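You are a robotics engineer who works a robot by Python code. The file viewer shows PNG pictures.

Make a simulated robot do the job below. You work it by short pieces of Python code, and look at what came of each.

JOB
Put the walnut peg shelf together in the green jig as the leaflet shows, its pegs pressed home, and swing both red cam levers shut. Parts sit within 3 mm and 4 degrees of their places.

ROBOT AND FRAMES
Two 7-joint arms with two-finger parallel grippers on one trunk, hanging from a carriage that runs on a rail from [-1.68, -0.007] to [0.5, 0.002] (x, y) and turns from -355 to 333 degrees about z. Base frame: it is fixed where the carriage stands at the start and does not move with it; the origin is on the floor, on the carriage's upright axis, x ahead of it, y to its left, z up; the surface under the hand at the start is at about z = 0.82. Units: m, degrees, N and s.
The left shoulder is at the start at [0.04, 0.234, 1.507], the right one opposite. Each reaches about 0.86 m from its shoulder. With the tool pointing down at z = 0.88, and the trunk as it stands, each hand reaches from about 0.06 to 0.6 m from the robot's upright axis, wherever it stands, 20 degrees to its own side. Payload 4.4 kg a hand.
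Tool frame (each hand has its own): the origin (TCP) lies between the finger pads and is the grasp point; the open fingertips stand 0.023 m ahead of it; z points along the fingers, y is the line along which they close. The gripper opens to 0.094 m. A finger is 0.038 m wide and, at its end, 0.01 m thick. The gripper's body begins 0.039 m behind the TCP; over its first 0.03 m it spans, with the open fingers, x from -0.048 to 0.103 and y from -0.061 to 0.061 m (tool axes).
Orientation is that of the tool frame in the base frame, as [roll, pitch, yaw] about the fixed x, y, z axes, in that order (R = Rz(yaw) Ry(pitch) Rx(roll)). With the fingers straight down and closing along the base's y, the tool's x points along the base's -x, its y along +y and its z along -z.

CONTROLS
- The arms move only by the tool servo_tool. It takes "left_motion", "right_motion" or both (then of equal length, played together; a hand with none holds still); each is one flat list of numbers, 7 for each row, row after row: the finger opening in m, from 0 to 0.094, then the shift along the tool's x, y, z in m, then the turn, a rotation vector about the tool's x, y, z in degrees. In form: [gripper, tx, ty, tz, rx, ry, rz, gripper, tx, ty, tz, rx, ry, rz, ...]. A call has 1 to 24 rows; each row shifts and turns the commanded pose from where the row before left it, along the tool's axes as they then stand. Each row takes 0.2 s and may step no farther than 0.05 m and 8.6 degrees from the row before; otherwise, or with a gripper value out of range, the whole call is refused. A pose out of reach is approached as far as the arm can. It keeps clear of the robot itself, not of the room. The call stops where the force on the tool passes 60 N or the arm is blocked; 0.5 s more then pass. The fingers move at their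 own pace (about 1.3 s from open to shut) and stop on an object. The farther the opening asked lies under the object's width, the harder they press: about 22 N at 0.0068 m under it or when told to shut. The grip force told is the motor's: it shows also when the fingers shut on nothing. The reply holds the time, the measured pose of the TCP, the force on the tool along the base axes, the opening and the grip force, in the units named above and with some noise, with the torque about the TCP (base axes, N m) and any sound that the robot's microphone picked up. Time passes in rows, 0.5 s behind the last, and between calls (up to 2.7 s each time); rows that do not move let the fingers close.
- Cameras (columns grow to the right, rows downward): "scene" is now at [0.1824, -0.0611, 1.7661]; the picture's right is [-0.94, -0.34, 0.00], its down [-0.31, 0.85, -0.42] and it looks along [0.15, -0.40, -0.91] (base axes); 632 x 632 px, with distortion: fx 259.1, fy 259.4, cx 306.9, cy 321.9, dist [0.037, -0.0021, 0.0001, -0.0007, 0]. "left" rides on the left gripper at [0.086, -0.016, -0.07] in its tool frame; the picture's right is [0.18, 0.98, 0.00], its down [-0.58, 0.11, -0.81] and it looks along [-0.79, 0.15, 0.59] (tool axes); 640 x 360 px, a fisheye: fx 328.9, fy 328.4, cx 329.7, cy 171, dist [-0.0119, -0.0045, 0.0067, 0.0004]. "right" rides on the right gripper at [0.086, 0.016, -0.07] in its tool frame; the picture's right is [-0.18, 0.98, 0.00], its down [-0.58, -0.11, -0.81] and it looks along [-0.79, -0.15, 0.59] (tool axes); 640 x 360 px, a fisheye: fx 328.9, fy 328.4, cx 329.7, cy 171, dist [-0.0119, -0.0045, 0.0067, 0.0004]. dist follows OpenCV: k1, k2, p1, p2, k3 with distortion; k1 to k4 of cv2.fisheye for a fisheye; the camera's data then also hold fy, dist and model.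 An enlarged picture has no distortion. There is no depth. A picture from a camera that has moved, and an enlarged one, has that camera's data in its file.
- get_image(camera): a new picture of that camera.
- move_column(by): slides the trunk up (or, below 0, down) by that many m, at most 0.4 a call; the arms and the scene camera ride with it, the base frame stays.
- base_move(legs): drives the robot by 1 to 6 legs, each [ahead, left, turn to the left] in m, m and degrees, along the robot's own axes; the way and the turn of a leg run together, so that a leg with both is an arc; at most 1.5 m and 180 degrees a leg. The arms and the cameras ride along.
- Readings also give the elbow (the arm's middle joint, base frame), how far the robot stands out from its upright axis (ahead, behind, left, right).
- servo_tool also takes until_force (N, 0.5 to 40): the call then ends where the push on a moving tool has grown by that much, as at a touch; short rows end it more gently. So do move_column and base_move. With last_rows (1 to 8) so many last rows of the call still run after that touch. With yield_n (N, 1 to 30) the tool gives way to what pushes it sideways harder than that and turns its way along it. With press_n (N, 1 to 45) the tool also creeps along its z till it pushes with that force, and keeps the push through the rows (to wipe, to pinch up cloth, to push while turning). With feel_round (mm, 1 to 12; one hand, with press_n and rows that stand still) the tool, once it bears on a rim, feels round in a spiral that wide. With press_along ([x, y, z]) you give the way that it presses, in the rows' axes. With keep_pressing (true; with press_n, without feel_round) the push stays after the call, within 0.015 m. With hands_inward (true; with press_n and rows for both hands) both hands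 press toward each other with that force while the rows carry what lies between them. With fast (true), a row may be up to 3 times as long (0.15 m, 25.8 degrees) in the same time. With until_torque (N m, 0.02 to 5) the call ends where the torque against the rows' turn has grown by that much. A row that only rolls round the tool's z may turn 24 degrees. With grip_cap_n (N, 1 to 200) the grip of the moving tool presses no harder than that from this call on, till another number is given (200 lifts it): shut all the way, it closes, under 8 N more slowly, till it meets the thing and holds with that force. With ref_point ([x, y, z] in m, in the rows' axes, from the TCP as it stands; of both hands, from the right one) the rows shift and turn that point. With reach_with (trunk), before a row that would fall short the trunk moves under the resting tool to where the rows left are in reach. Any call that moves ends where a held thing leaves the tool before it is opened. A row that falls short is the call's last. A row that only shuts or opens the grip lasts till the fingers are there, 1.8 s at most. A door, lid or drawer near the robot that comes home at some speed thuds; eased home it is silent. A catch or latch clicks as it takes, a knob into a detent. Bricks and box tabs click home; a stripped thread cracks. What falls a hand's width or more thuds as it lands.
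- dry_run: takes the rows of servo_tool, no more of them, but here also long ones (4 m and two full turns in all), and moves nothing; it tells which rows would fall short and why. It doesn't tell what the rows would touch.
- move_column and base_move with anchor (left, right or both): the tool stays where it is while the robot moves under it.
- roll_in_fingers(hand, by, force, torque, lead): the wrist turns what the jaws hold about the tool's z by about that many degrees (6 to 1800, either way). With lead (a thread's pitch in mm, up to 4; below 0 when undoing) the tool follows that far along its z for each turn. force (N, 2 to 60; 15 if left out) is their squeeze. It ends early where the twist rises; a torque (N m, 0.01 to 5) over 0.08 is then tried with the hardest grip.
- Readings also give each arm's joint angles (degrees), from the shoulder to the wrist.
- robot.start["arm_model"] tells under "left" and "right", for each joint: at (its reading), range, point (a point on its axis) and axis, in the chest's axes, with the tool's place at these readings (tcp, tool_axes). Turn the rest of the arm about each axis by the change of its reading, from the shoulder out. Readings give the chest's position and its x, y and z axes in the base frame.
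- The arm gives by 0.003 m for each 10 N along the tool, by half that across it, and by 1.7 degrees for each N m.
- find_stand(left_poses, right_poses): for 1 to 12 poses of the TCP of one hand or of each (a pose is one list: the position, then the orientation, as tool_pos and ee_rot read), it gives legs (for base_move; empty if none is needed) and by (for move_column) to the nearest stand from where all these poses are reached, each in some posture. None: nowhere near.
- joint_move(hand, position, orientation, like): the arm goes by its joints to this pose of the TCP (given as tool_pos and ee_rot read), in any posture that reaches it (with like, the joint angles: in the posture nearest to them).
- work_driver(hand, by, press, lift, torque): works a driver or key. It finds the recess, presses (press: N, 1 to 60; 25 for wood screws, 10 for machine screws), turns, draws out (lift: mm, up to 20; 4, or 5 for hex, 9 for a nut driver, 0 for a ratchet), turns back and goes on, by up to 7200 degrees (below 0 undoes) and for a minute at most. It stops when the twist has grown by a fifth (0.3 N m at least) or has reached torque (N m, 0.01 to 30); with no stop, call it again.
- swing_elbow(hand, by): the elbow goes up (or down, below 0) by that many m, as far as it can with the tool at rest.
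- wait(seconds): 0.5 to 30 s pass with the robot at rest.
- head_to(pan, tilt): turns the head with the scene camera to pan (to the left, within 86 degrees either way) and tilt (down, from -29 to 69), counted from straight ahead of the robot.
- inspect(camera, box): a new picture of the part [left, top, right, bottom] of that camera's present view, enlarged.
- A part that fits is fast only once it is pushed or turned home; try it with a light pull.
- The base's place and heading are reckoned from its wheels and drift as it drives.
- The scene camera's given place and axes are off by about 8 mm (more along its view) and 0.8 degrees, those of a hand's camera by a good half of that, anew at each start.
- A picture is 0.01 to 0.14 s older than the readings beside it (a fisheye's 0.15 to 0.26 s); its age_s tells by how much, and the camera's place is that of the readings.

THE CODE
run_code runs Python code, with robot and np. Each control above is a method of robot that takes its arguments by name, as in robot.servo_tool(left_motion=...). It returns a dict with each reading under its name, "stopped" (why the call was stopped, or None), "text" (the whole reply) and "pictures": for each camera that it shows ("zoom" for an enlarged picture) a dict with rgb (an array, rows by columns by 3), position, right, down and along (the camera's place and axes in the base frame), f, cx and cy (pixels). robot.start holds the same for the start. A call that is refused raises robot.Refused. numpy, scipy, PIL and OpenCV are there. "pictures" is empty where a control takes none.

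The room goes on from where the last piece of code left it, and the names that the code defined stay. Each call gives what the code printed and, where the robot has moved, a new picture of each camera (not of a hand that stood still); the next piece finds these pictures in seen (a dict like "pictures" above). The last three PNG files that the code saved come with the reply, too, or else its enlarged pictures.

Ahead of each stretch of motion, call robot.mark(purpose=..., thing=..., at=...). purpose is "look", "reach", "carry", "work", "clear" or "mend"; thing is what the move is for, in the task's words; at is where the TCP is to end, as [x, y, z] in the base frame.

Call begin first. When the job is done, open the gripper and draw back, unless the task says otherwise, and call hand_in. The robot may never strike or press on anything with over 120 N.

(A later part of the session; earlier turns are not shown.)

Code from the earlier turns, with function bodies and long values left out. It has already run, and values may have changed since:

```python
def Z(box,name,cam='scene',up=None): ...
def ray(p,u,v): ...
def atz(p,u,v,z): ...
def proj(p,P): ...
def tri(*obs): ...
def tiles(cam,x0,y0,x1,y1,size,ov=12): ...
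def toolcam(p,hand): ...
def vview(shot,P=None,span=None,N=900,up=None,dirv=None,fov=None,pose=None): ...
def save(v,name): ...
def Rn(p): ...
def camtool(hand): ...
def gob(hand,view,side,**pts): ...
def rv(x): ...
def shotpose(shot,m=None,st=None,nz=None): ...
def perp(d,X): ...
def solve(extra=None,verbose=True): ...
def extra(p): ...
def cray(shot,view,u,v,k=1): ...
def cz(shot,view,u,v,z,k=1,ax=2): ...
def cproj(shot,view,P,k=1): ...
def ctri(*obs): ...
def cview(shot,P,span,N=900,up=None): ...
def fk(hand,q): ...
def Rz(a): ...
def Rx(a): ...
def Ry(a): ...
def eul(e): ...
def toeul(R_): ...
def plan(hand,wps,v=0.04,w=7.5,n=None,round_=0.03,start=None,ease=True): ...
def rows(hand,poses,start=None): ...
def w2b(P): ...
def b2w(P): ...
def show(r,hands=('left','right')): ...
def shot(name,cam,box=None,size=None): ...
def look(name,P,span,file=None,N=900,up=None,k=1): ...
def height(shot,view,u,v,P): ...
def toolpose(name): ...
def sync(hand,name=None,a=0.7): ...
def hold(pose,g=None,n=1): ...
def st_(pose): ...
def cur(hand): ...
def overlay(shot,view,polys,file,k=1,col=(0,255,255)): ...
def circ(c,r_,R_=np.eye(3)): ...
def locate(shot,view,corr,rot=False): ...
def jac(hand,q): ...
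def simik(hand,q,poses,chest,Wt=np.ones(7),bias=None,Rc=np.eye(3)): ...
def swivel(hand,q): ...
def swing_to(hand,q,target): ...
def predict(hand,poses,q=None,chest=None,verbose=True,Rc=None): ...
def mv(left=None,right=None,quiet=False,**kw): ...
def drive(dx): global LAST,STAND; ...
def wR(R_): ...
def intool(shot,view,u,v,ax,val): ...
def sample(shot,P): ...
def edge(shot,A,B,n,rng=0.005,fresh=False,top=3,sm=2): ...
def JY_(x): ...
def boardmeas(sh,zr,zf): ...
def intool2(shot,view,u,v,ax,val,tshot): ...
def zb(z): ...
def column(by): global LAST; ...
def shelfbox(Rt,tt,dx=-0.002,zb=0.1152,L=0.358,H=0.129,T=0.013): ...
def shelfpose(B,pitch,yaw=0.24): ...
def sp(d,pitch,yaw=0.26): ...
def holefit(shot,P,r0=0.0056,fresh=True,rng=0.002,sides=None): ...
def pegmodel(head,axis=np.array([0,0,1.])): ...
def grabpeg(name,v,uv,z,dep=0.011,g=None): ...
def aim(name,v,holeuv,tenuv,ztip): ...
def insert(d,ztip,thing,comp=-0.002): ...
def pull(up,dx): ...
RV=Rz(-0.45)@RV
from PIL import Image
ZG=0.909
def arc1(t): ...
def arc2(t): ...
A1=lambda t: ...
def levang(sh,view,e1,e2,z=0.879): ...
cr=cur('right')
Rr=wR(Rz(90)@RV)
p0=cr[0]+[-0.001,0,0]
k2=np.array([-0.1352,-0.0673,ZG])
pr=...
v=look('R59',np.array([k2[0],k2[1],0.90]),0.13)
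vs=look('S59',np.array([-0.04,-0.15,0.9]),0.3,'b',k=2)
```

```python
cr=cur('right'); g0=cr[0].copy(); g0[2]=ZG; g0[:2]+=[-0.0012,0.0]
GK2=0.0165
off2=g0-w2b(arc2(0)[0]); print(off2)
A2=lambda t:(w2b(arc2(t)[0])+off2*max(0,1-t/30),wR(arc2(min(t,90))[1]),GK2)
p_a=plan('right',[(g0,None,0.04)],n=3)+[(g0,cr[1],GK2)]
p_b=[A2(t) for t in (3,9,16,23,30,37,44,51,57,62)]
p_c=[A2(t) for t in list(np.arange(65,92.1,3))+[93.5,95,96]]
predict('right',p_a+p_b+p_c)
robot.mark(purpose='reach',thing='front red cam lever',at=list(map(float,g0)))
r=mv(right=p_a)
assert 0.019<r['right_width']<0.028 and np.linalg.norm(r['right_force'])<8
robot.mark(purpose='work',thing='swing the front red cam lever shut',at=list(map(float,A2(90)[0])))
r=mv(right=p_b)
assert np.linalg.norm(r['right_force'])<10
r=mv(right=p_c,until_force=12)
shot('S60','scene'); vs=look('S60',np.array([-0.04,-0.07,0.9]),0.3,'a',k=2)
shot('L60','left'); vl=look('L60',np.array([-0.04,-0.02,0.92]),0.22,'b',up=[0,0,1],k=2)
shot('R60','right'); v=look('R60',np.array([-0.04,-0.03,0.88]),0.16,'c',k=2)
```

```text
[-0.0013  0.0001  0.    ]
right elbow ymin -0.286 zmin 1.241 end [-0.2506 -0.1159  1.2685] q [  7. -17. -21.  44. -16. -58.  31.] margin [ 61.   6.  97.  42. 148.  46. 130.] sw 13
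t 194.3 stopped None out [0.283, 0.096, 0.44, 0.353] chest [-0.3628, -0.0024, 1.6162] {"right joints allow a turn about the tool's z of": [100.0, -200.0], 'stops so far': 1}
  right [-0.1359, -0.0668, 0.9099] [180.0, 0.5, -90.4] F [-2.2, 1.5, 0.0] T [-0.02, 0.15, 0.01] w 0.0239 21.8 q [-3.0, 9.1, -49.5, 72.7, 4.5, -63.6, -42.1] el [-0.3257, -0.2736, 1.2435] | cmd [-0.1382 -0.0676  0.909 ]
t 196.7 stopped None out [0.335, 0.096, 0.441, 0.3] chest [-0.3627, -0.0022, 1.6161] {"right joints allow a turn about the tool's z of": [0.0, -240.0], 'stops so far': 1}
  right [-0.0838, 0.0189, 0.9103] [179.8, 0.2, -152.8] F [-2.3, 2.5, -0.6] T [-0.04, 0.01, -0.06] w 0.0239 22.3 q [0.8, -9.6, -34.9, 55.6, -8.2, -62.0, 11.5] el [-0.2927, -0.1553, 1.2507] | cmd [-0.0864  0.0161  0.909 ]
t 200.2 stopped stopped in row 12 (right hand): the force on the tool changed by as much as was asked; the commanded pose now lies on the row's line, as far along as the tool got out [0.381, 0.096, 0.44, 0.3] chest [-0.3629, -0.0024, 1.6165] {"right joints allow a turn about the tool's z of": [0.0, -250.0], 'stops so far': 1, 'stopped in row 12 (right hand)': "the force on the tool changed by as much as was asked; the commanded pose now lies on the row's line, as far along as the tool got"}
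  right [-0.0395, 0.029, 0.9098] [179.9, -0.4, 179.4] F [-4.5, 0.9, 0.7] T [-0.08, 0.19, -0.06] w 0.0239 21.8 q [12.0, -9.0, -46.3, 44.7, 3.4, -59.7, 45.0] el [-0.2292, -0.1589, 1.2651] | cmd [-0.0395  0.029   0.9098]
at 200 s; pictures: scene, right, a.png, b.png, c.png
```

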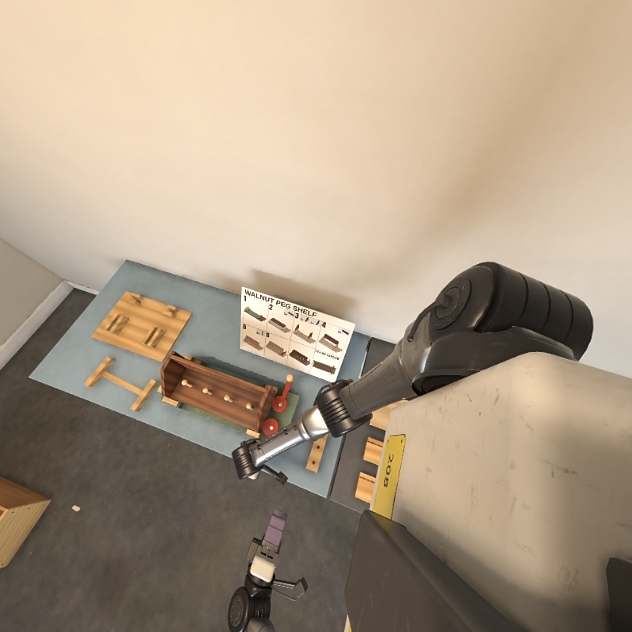

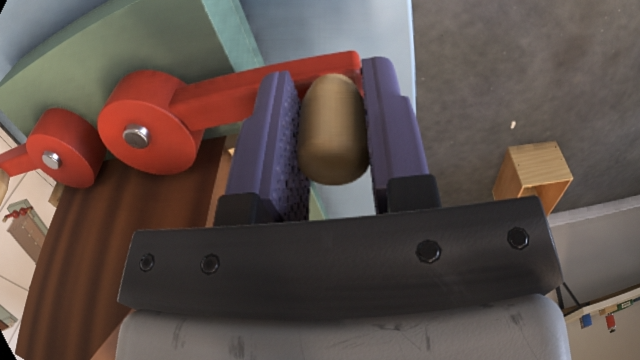

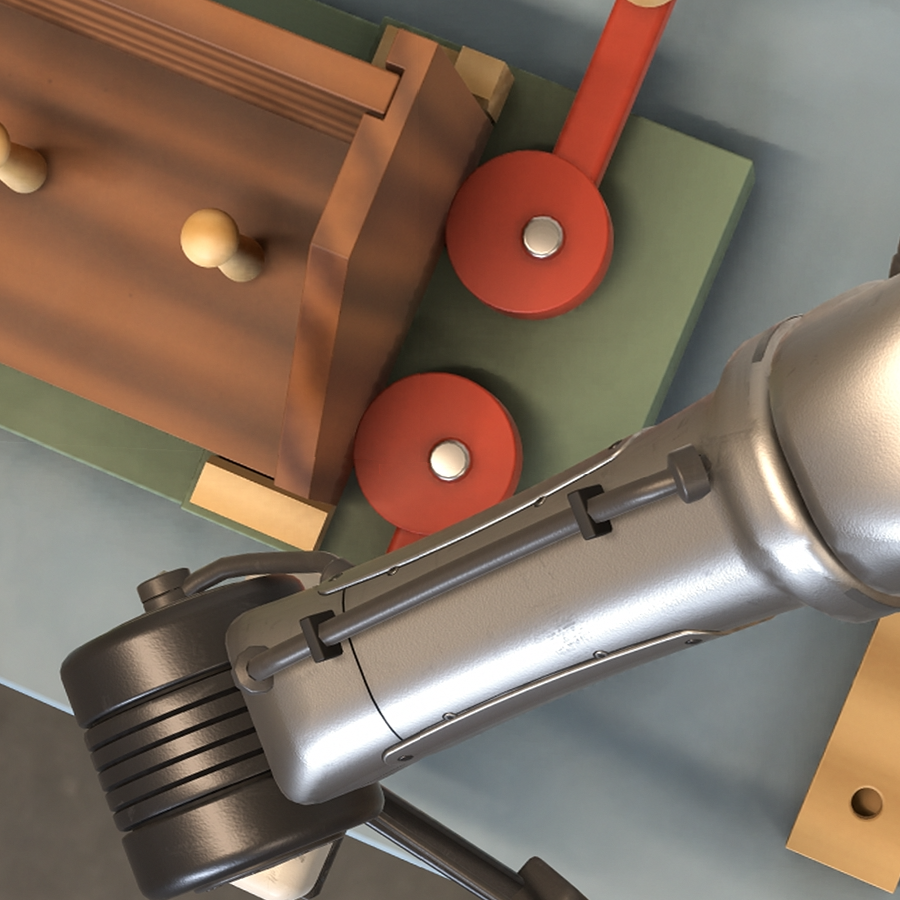

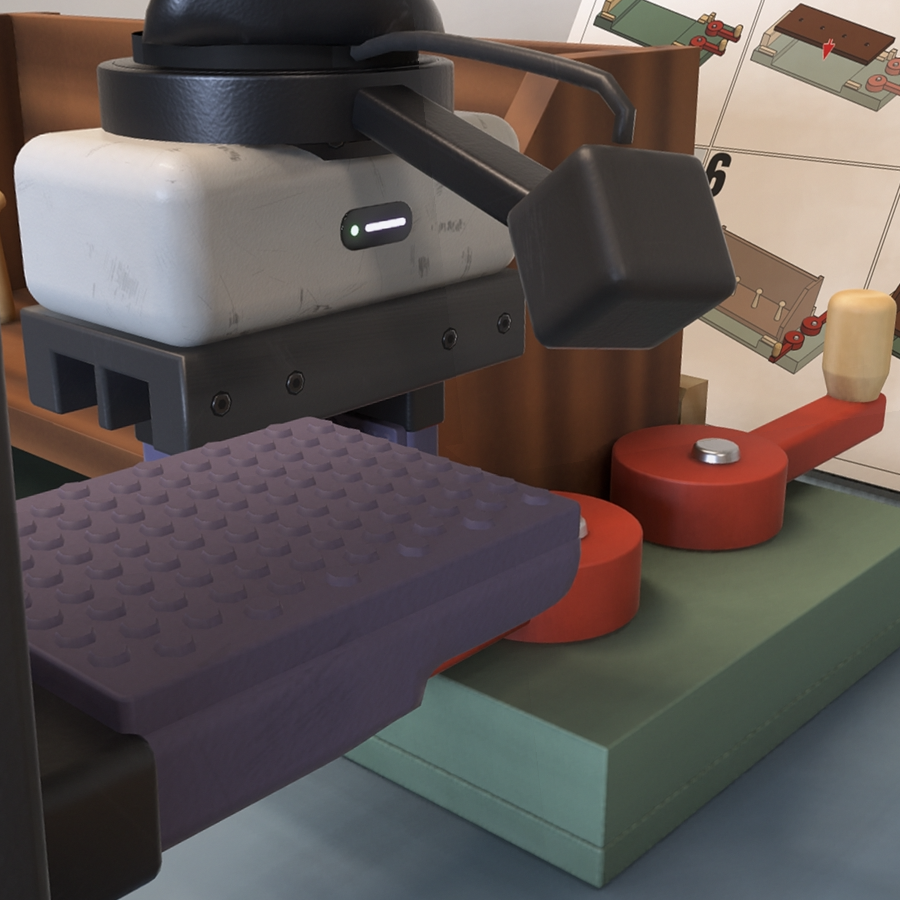

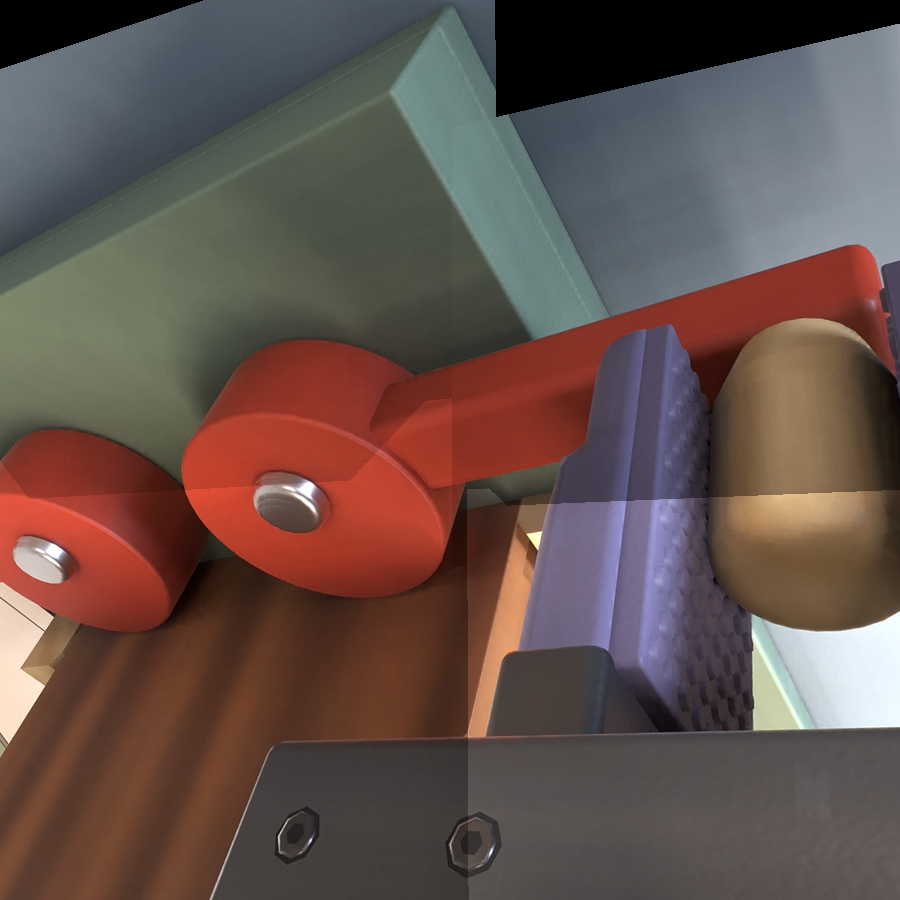

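```python
d=cz('R60',v,850,245,0.865)-cz('R60',v,415,375,0.865); ang=np.degrees(np.arctan2(d[1],-d[0]))
d=cz('R60',v,391,92,0.8595)-cz('R60',v,0,294,0.8595); print('lever',ang,'jig edge',np.degrees(np.arctan2(d[1],-d[0])))
assert abs(ang-90)<2.5
cr=cur('right'); p0=cr[0]+[-0.001,0,0]
pr=[(p0,cr[1],0.047)]+hold((p0,cr[1],0.047),n=1)
pr+=plan('right',[(p0+[0,0,0.065],None,0.05),(w2b([-0.11,-0.01,1.05]),None,0.06),(w2b([-0.165,-0.12,1.07]),wR(RV),0.06)],start=st_(pr[-1]),v=0.04,round_=0.025)
print([np.round(p[0],3).tolist() for p in pr]); predict('right',pr)
robot.mark(purpose='clear',thing='front red cam lever',at=list(map(float,pr[-1][0])))
r=mv(right=pr)
shot('S61','scene'); vs=look('S61',np.array([0.14,-0.11,0.9]),0.55,'a',k=3)
shot('L61','left'); vl=look('L61',np.array([0.05,-0.09,0.92]),0.36,'b',up=[0,0,1],k=2)
shot('R61','right'); v=look('R61',np.array([0.0,-0.11,0.92]),0.36,'c',k=2)
```

```text
lever 90.0464164316561 jig edge 90.01908476158053
[[-0.04, 0.029, 0.91], [-0.04, 0.029, 0.91], [-0.04, 0.029, 0.929], [-0.043, 0.028, 0.967], [-0.061, 0.017, 0.997], [-0.087, 0.004, 1.023], [-0.11, -0.013, 1.047], [-0.129, -0.045, 1.056], [-0.146, -0.079, 1.062], [-0.16, -0.107, 1.067], [-0.167, -0.12, 1.07]]
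right elbow ymin -0.355 zmin 1.241 end [-0.3929 -0.3548  1.266 ] q [-14.  22. -43. 115.   5. -89.  47.] margin [ 52.  14.  99.  29. 159.  24. 124.] sw 45
t 202.9 stopped None out [0.251, 0.101, 0.44, 0.43] chest [-0.3635, -0.0015, 1.6173] {"right joints allow a turn about the tool's z of": [100.0, -300.0], 'stops so far': 1}
  right [-0.167, -0.1226, 1.0694] [179.9, 0.8, 179.9] F [-0.3, -1.0, 0.5] T [0.0, 0.01, -0.02] w 0.0593 0.0 q [-14.8, 21.7, -42.9, 114.6, 4.4, -88.5, 46.4] el [-0.3953, -0.3536, 1.2682] | cmd [-0.1668 -0.1203  1.07  ]
at 203 s; pictures: scene, right, a.png, b.png, c.png
```

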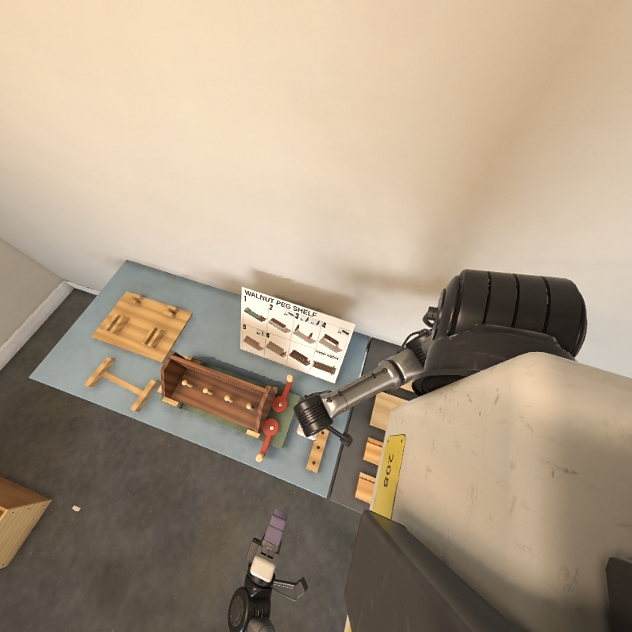

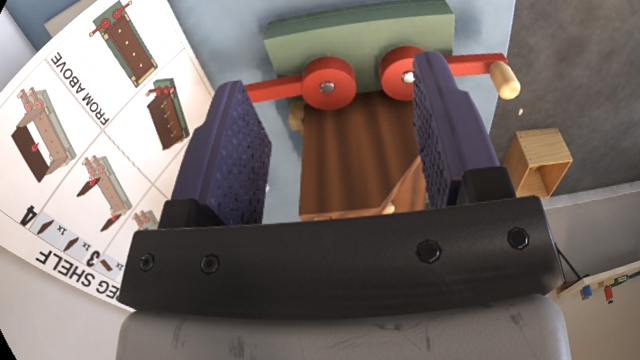

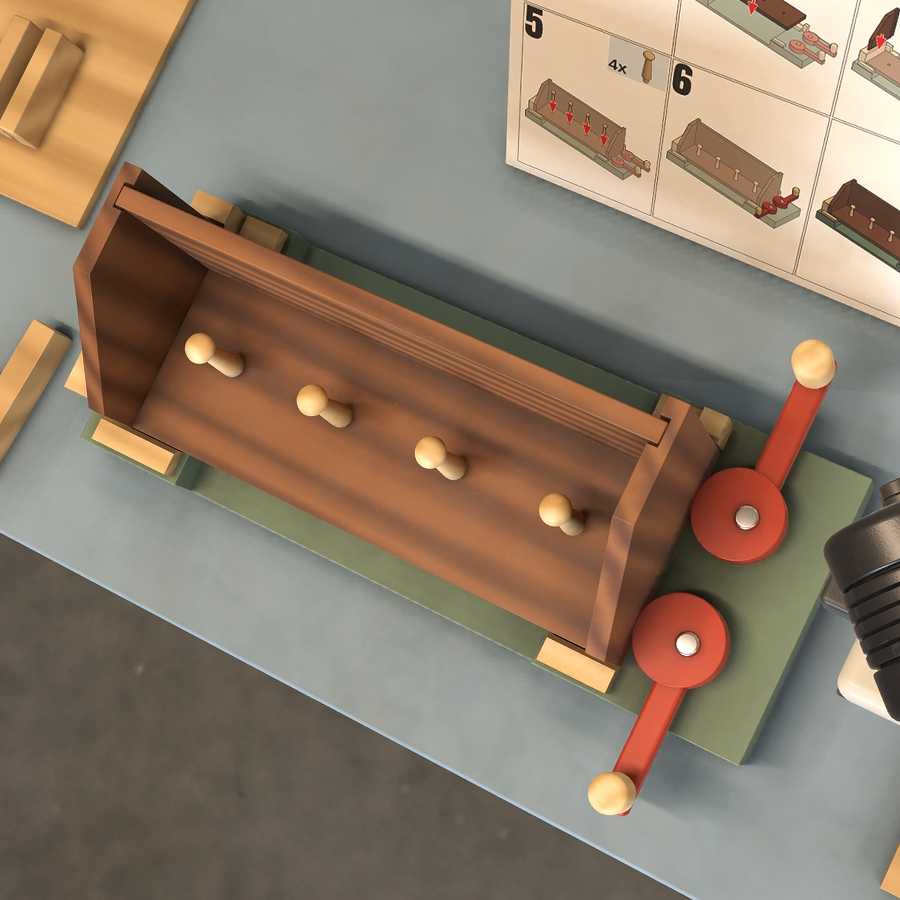

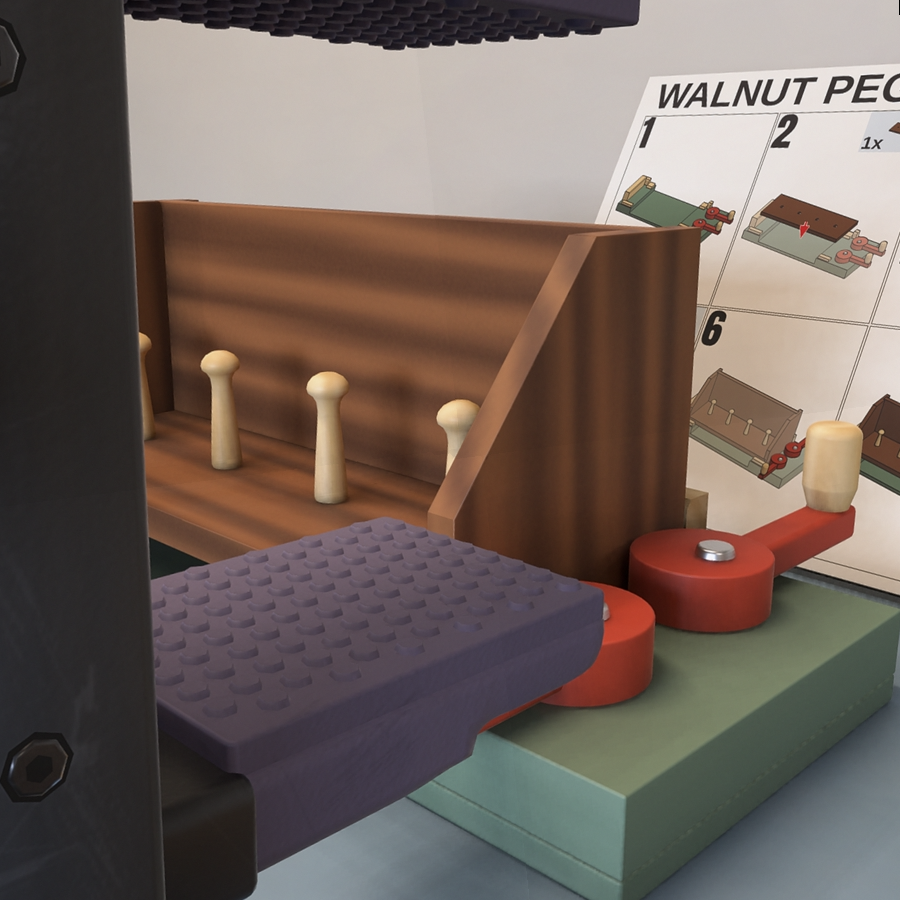

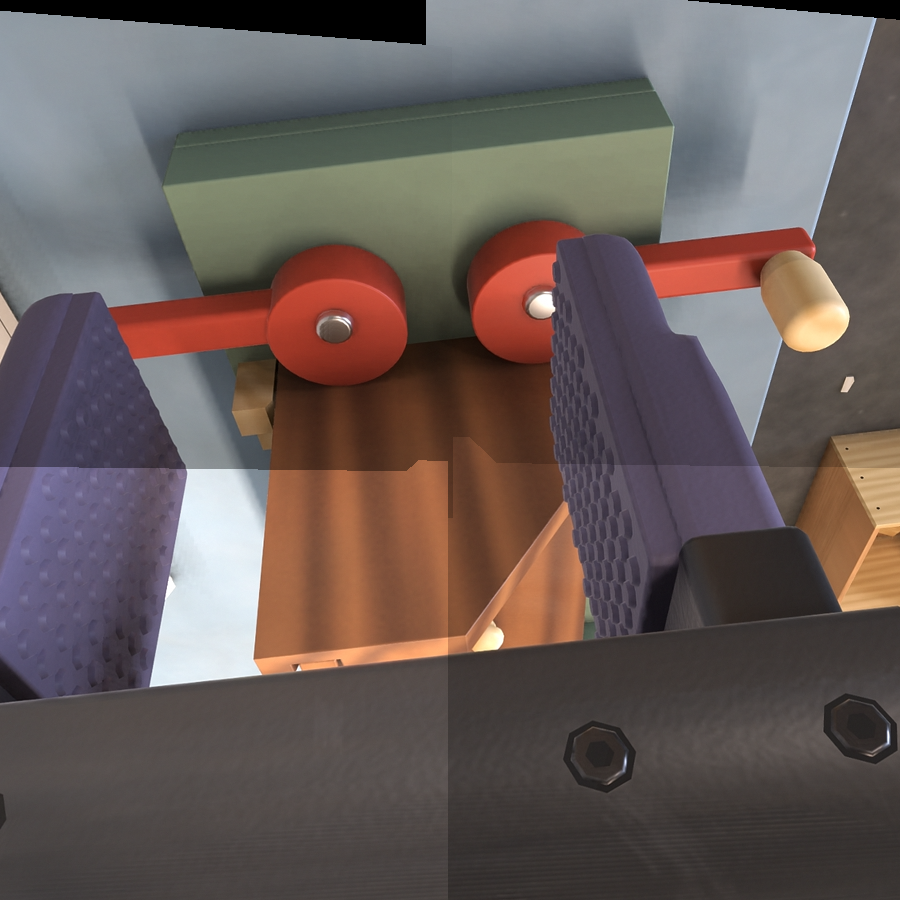

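```python
for nm,kuv,puv in (('rear',(813,360),(747,517)),('front',(610,794),(686,644))):
    d=cz('S61',vs,*kuv,0.914)-cz('S61',vs,*puv,0.886); print(nm,np.degrees(np.arctan2(abs(d[1]),-d[0])))
for uv in ((199,348),(312,400),(430,452),(555,510)): print('peg head',cz('S61',vs,*uv,0.934))
print('head z',ctri(('S61',vs,312,400),('L61',vl,220,366)),ctri(('S61',vs,430,452),('L61',vl,327,388)),ctri(('S61',vs,555,510),('L61',vl,459,417)))
va=look('S61',np.array([0.35,-0.11,0.93]),0.2,'a',k=2)
vb=look('S61',np.array([0.0,-0.11,0.93]),0.2,'b',k=2)
vc=look('L61',np.array([0.0,-0.15,1.0]),0.1,'c',up=[0,0,1],k=2)
```

```text
rear 90.25207194379993
front 89.05407266695713
peg head [ 0.3056 -0.0997  0.934 ]
peg head [ 0.2216 -0.1003  0.934 ]
peg head [ 0.139  -0.1021  0.934 ]
peg head [ 0.0553 -0.1024  0.934 ]
head z (array([ 0.2238, -0.1003,  0.9293]), array([0.0002, 0.0002])) (array([ 0.1406, -0.1021,  0.9299]), array([0.0002, 0.0002])) (array([ 0.0564, -0.1024,  0.9302]), array([0.0003, 0.0003]))
at 203 s; pictures: a.png, b.png, c.png
```

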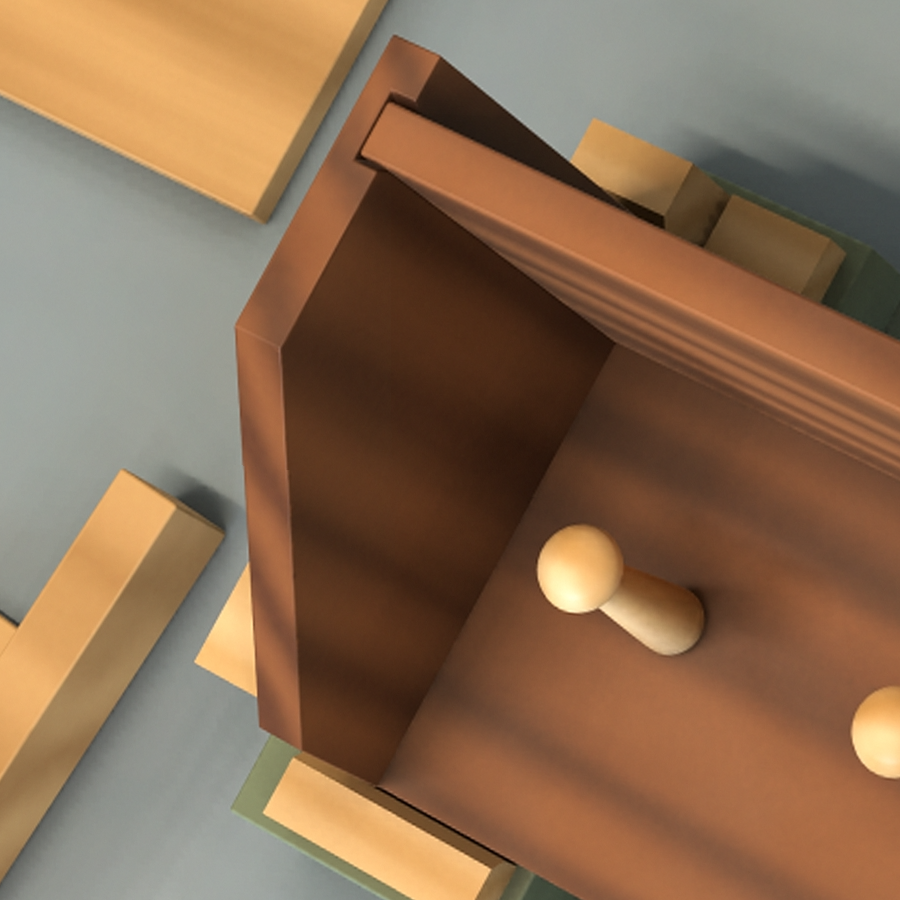

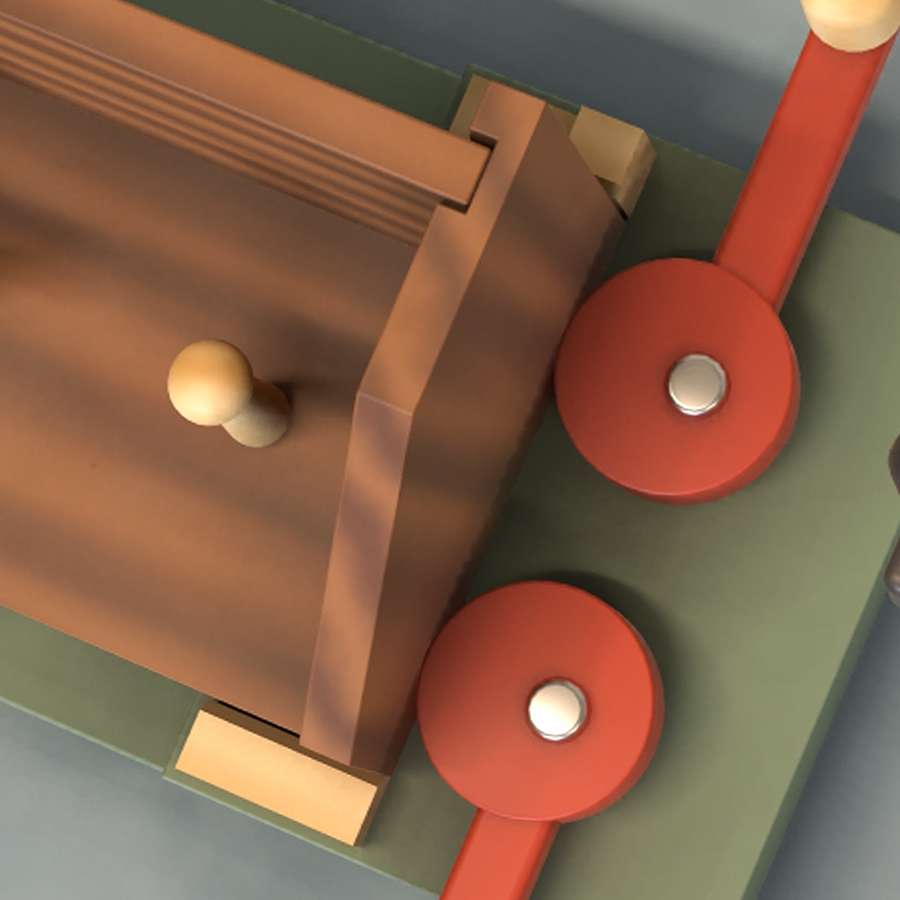

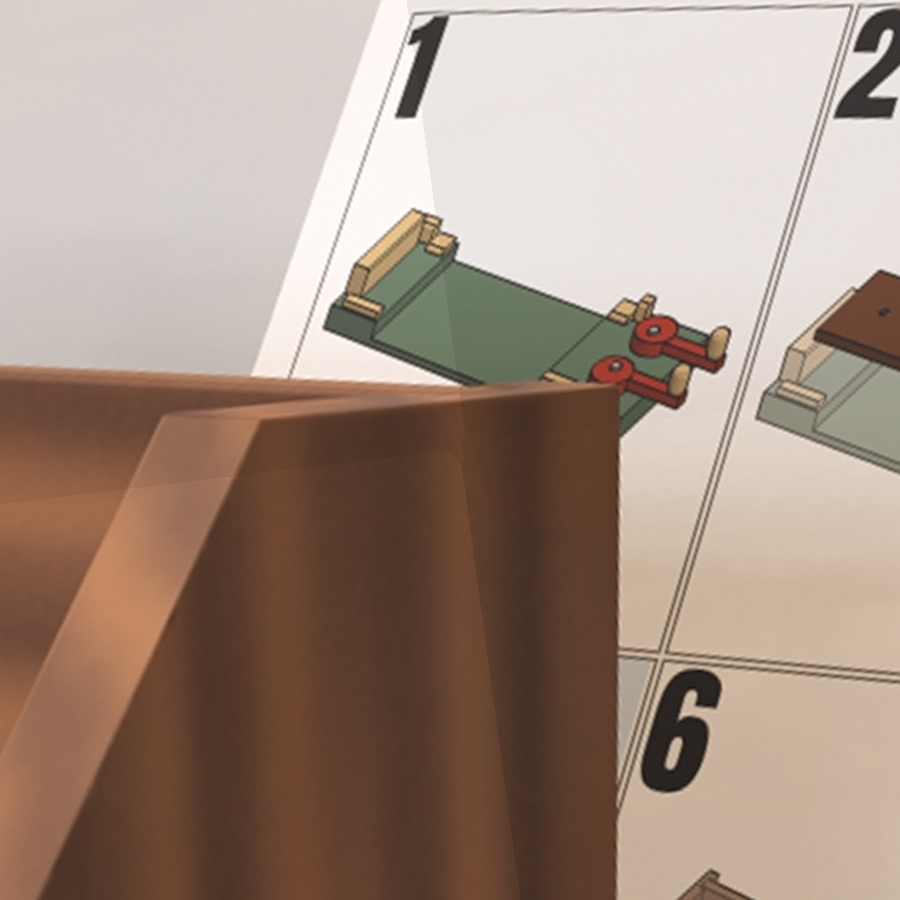

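```python
ims=[];VP=[]
for x in (0.3065,0.223,0.1395,0.056):
    w=look('S61',np.array([x,-0.102,0.903]),0.06,N=450); VP.append(w); ims.append(w['rgb'])
Image.fromarray(np.vstack([np.hstack(ims[:2]),np.hstack(ims[2:])])).save('a.png')
ims=[];VL=[]
for x in (0.3055,0.222,0.1385,0.055):
    w=cview('L54',np.array([x,-0.102,0.905]),0.085,450,[0,0,1]); VL.append(w); ims.append(w['rgb'])
Image.fromarray(np.vstack([np.hstack(ims[:2]),np.hstack(ims[2:])])).save('b.png')
```

```text
at 203 s; pictures: a.png, b.png
```

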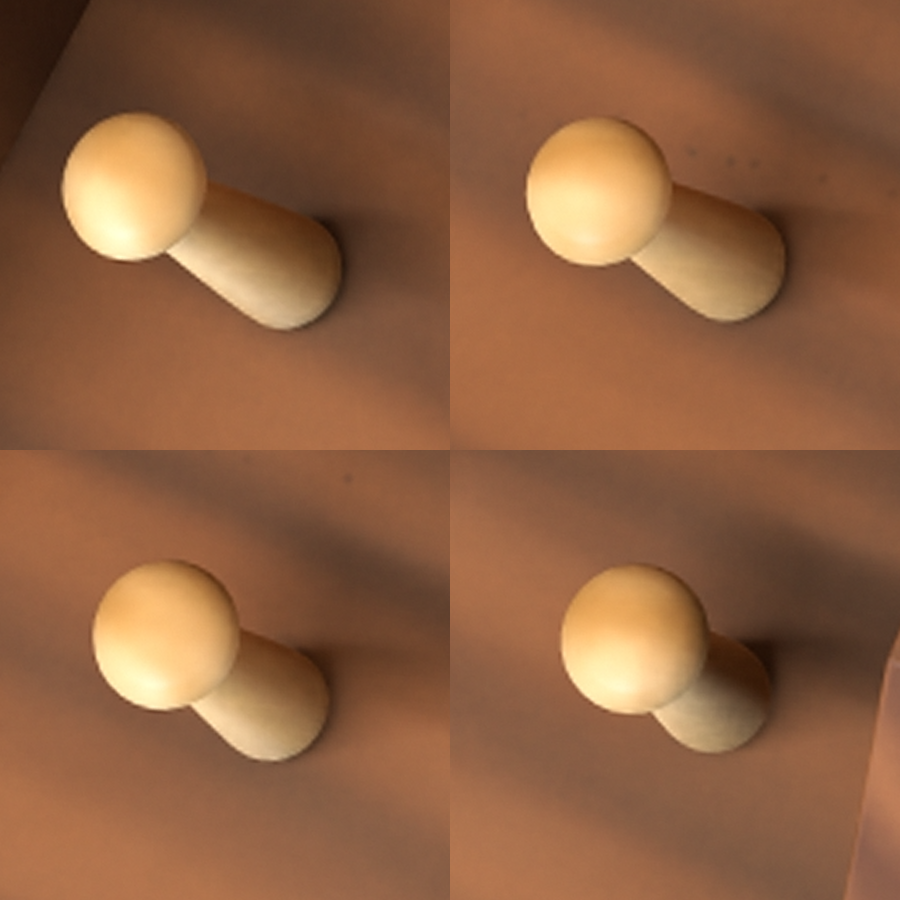

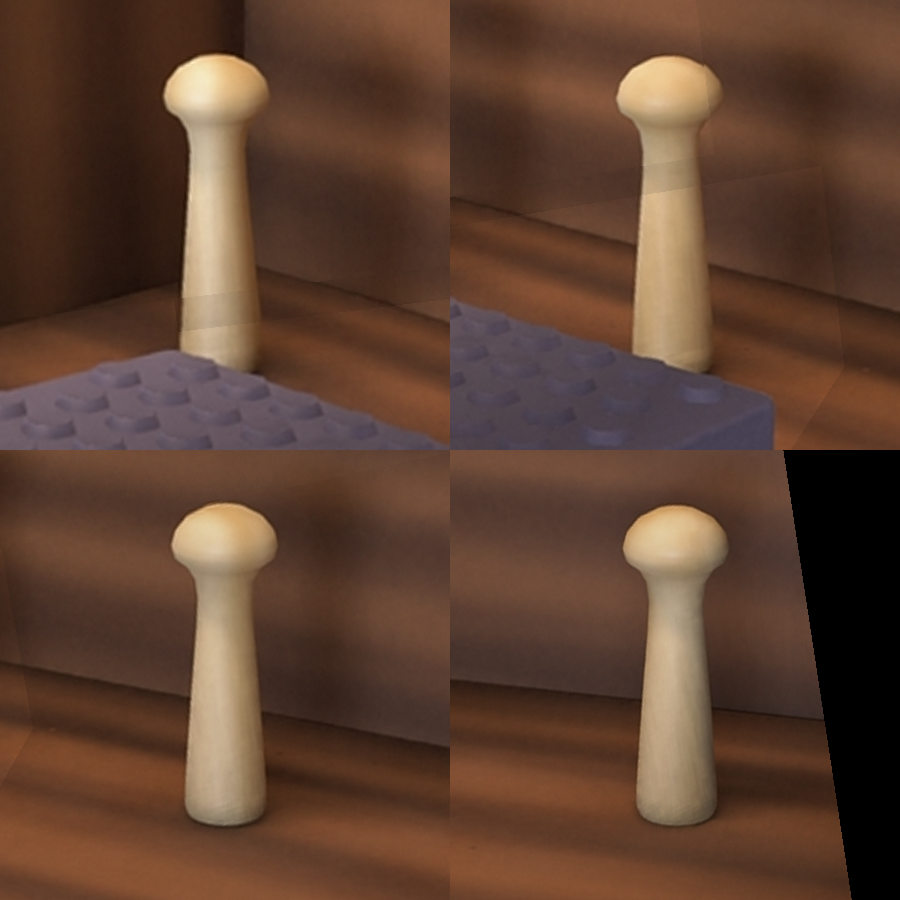

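```python
for w,h,b in zip(VP,((134,186),(149,191),(166,185),(184,189)),((285,271),(276,262),(271,252),(263,244))):
    H=cz('S61',w,*h,0.9305); B=cz('S61',w,*b,0.879); print(B,H,'lean',np.degrees(np.arctan2((H-B)[:2],(H-B)[2])).round(1))
```

```text
[ 0.3071 -0.1011  0.879 ] [ 0.307  -0.1     0.9305] lean [-0.2  1.2]
[ 0.2237 -0.1015  0.879 ] [ 0.2232 -0.1004  0.9305] lean [-0.6  1.2]
[ 0.1397 -0.1023  0.879 ] [ 0.14   -0.1023  0.9305] lean [ 0.3 -0. ]
[ 0.0558 -0.1027  0.879 ] [ 0.0562 -0.103   0.9305] lean [ 0.5 -0.3]
at 203 s; pictures: none, as the robot has not moved
```

Request:
hand_in()

```text
Handed in.
```

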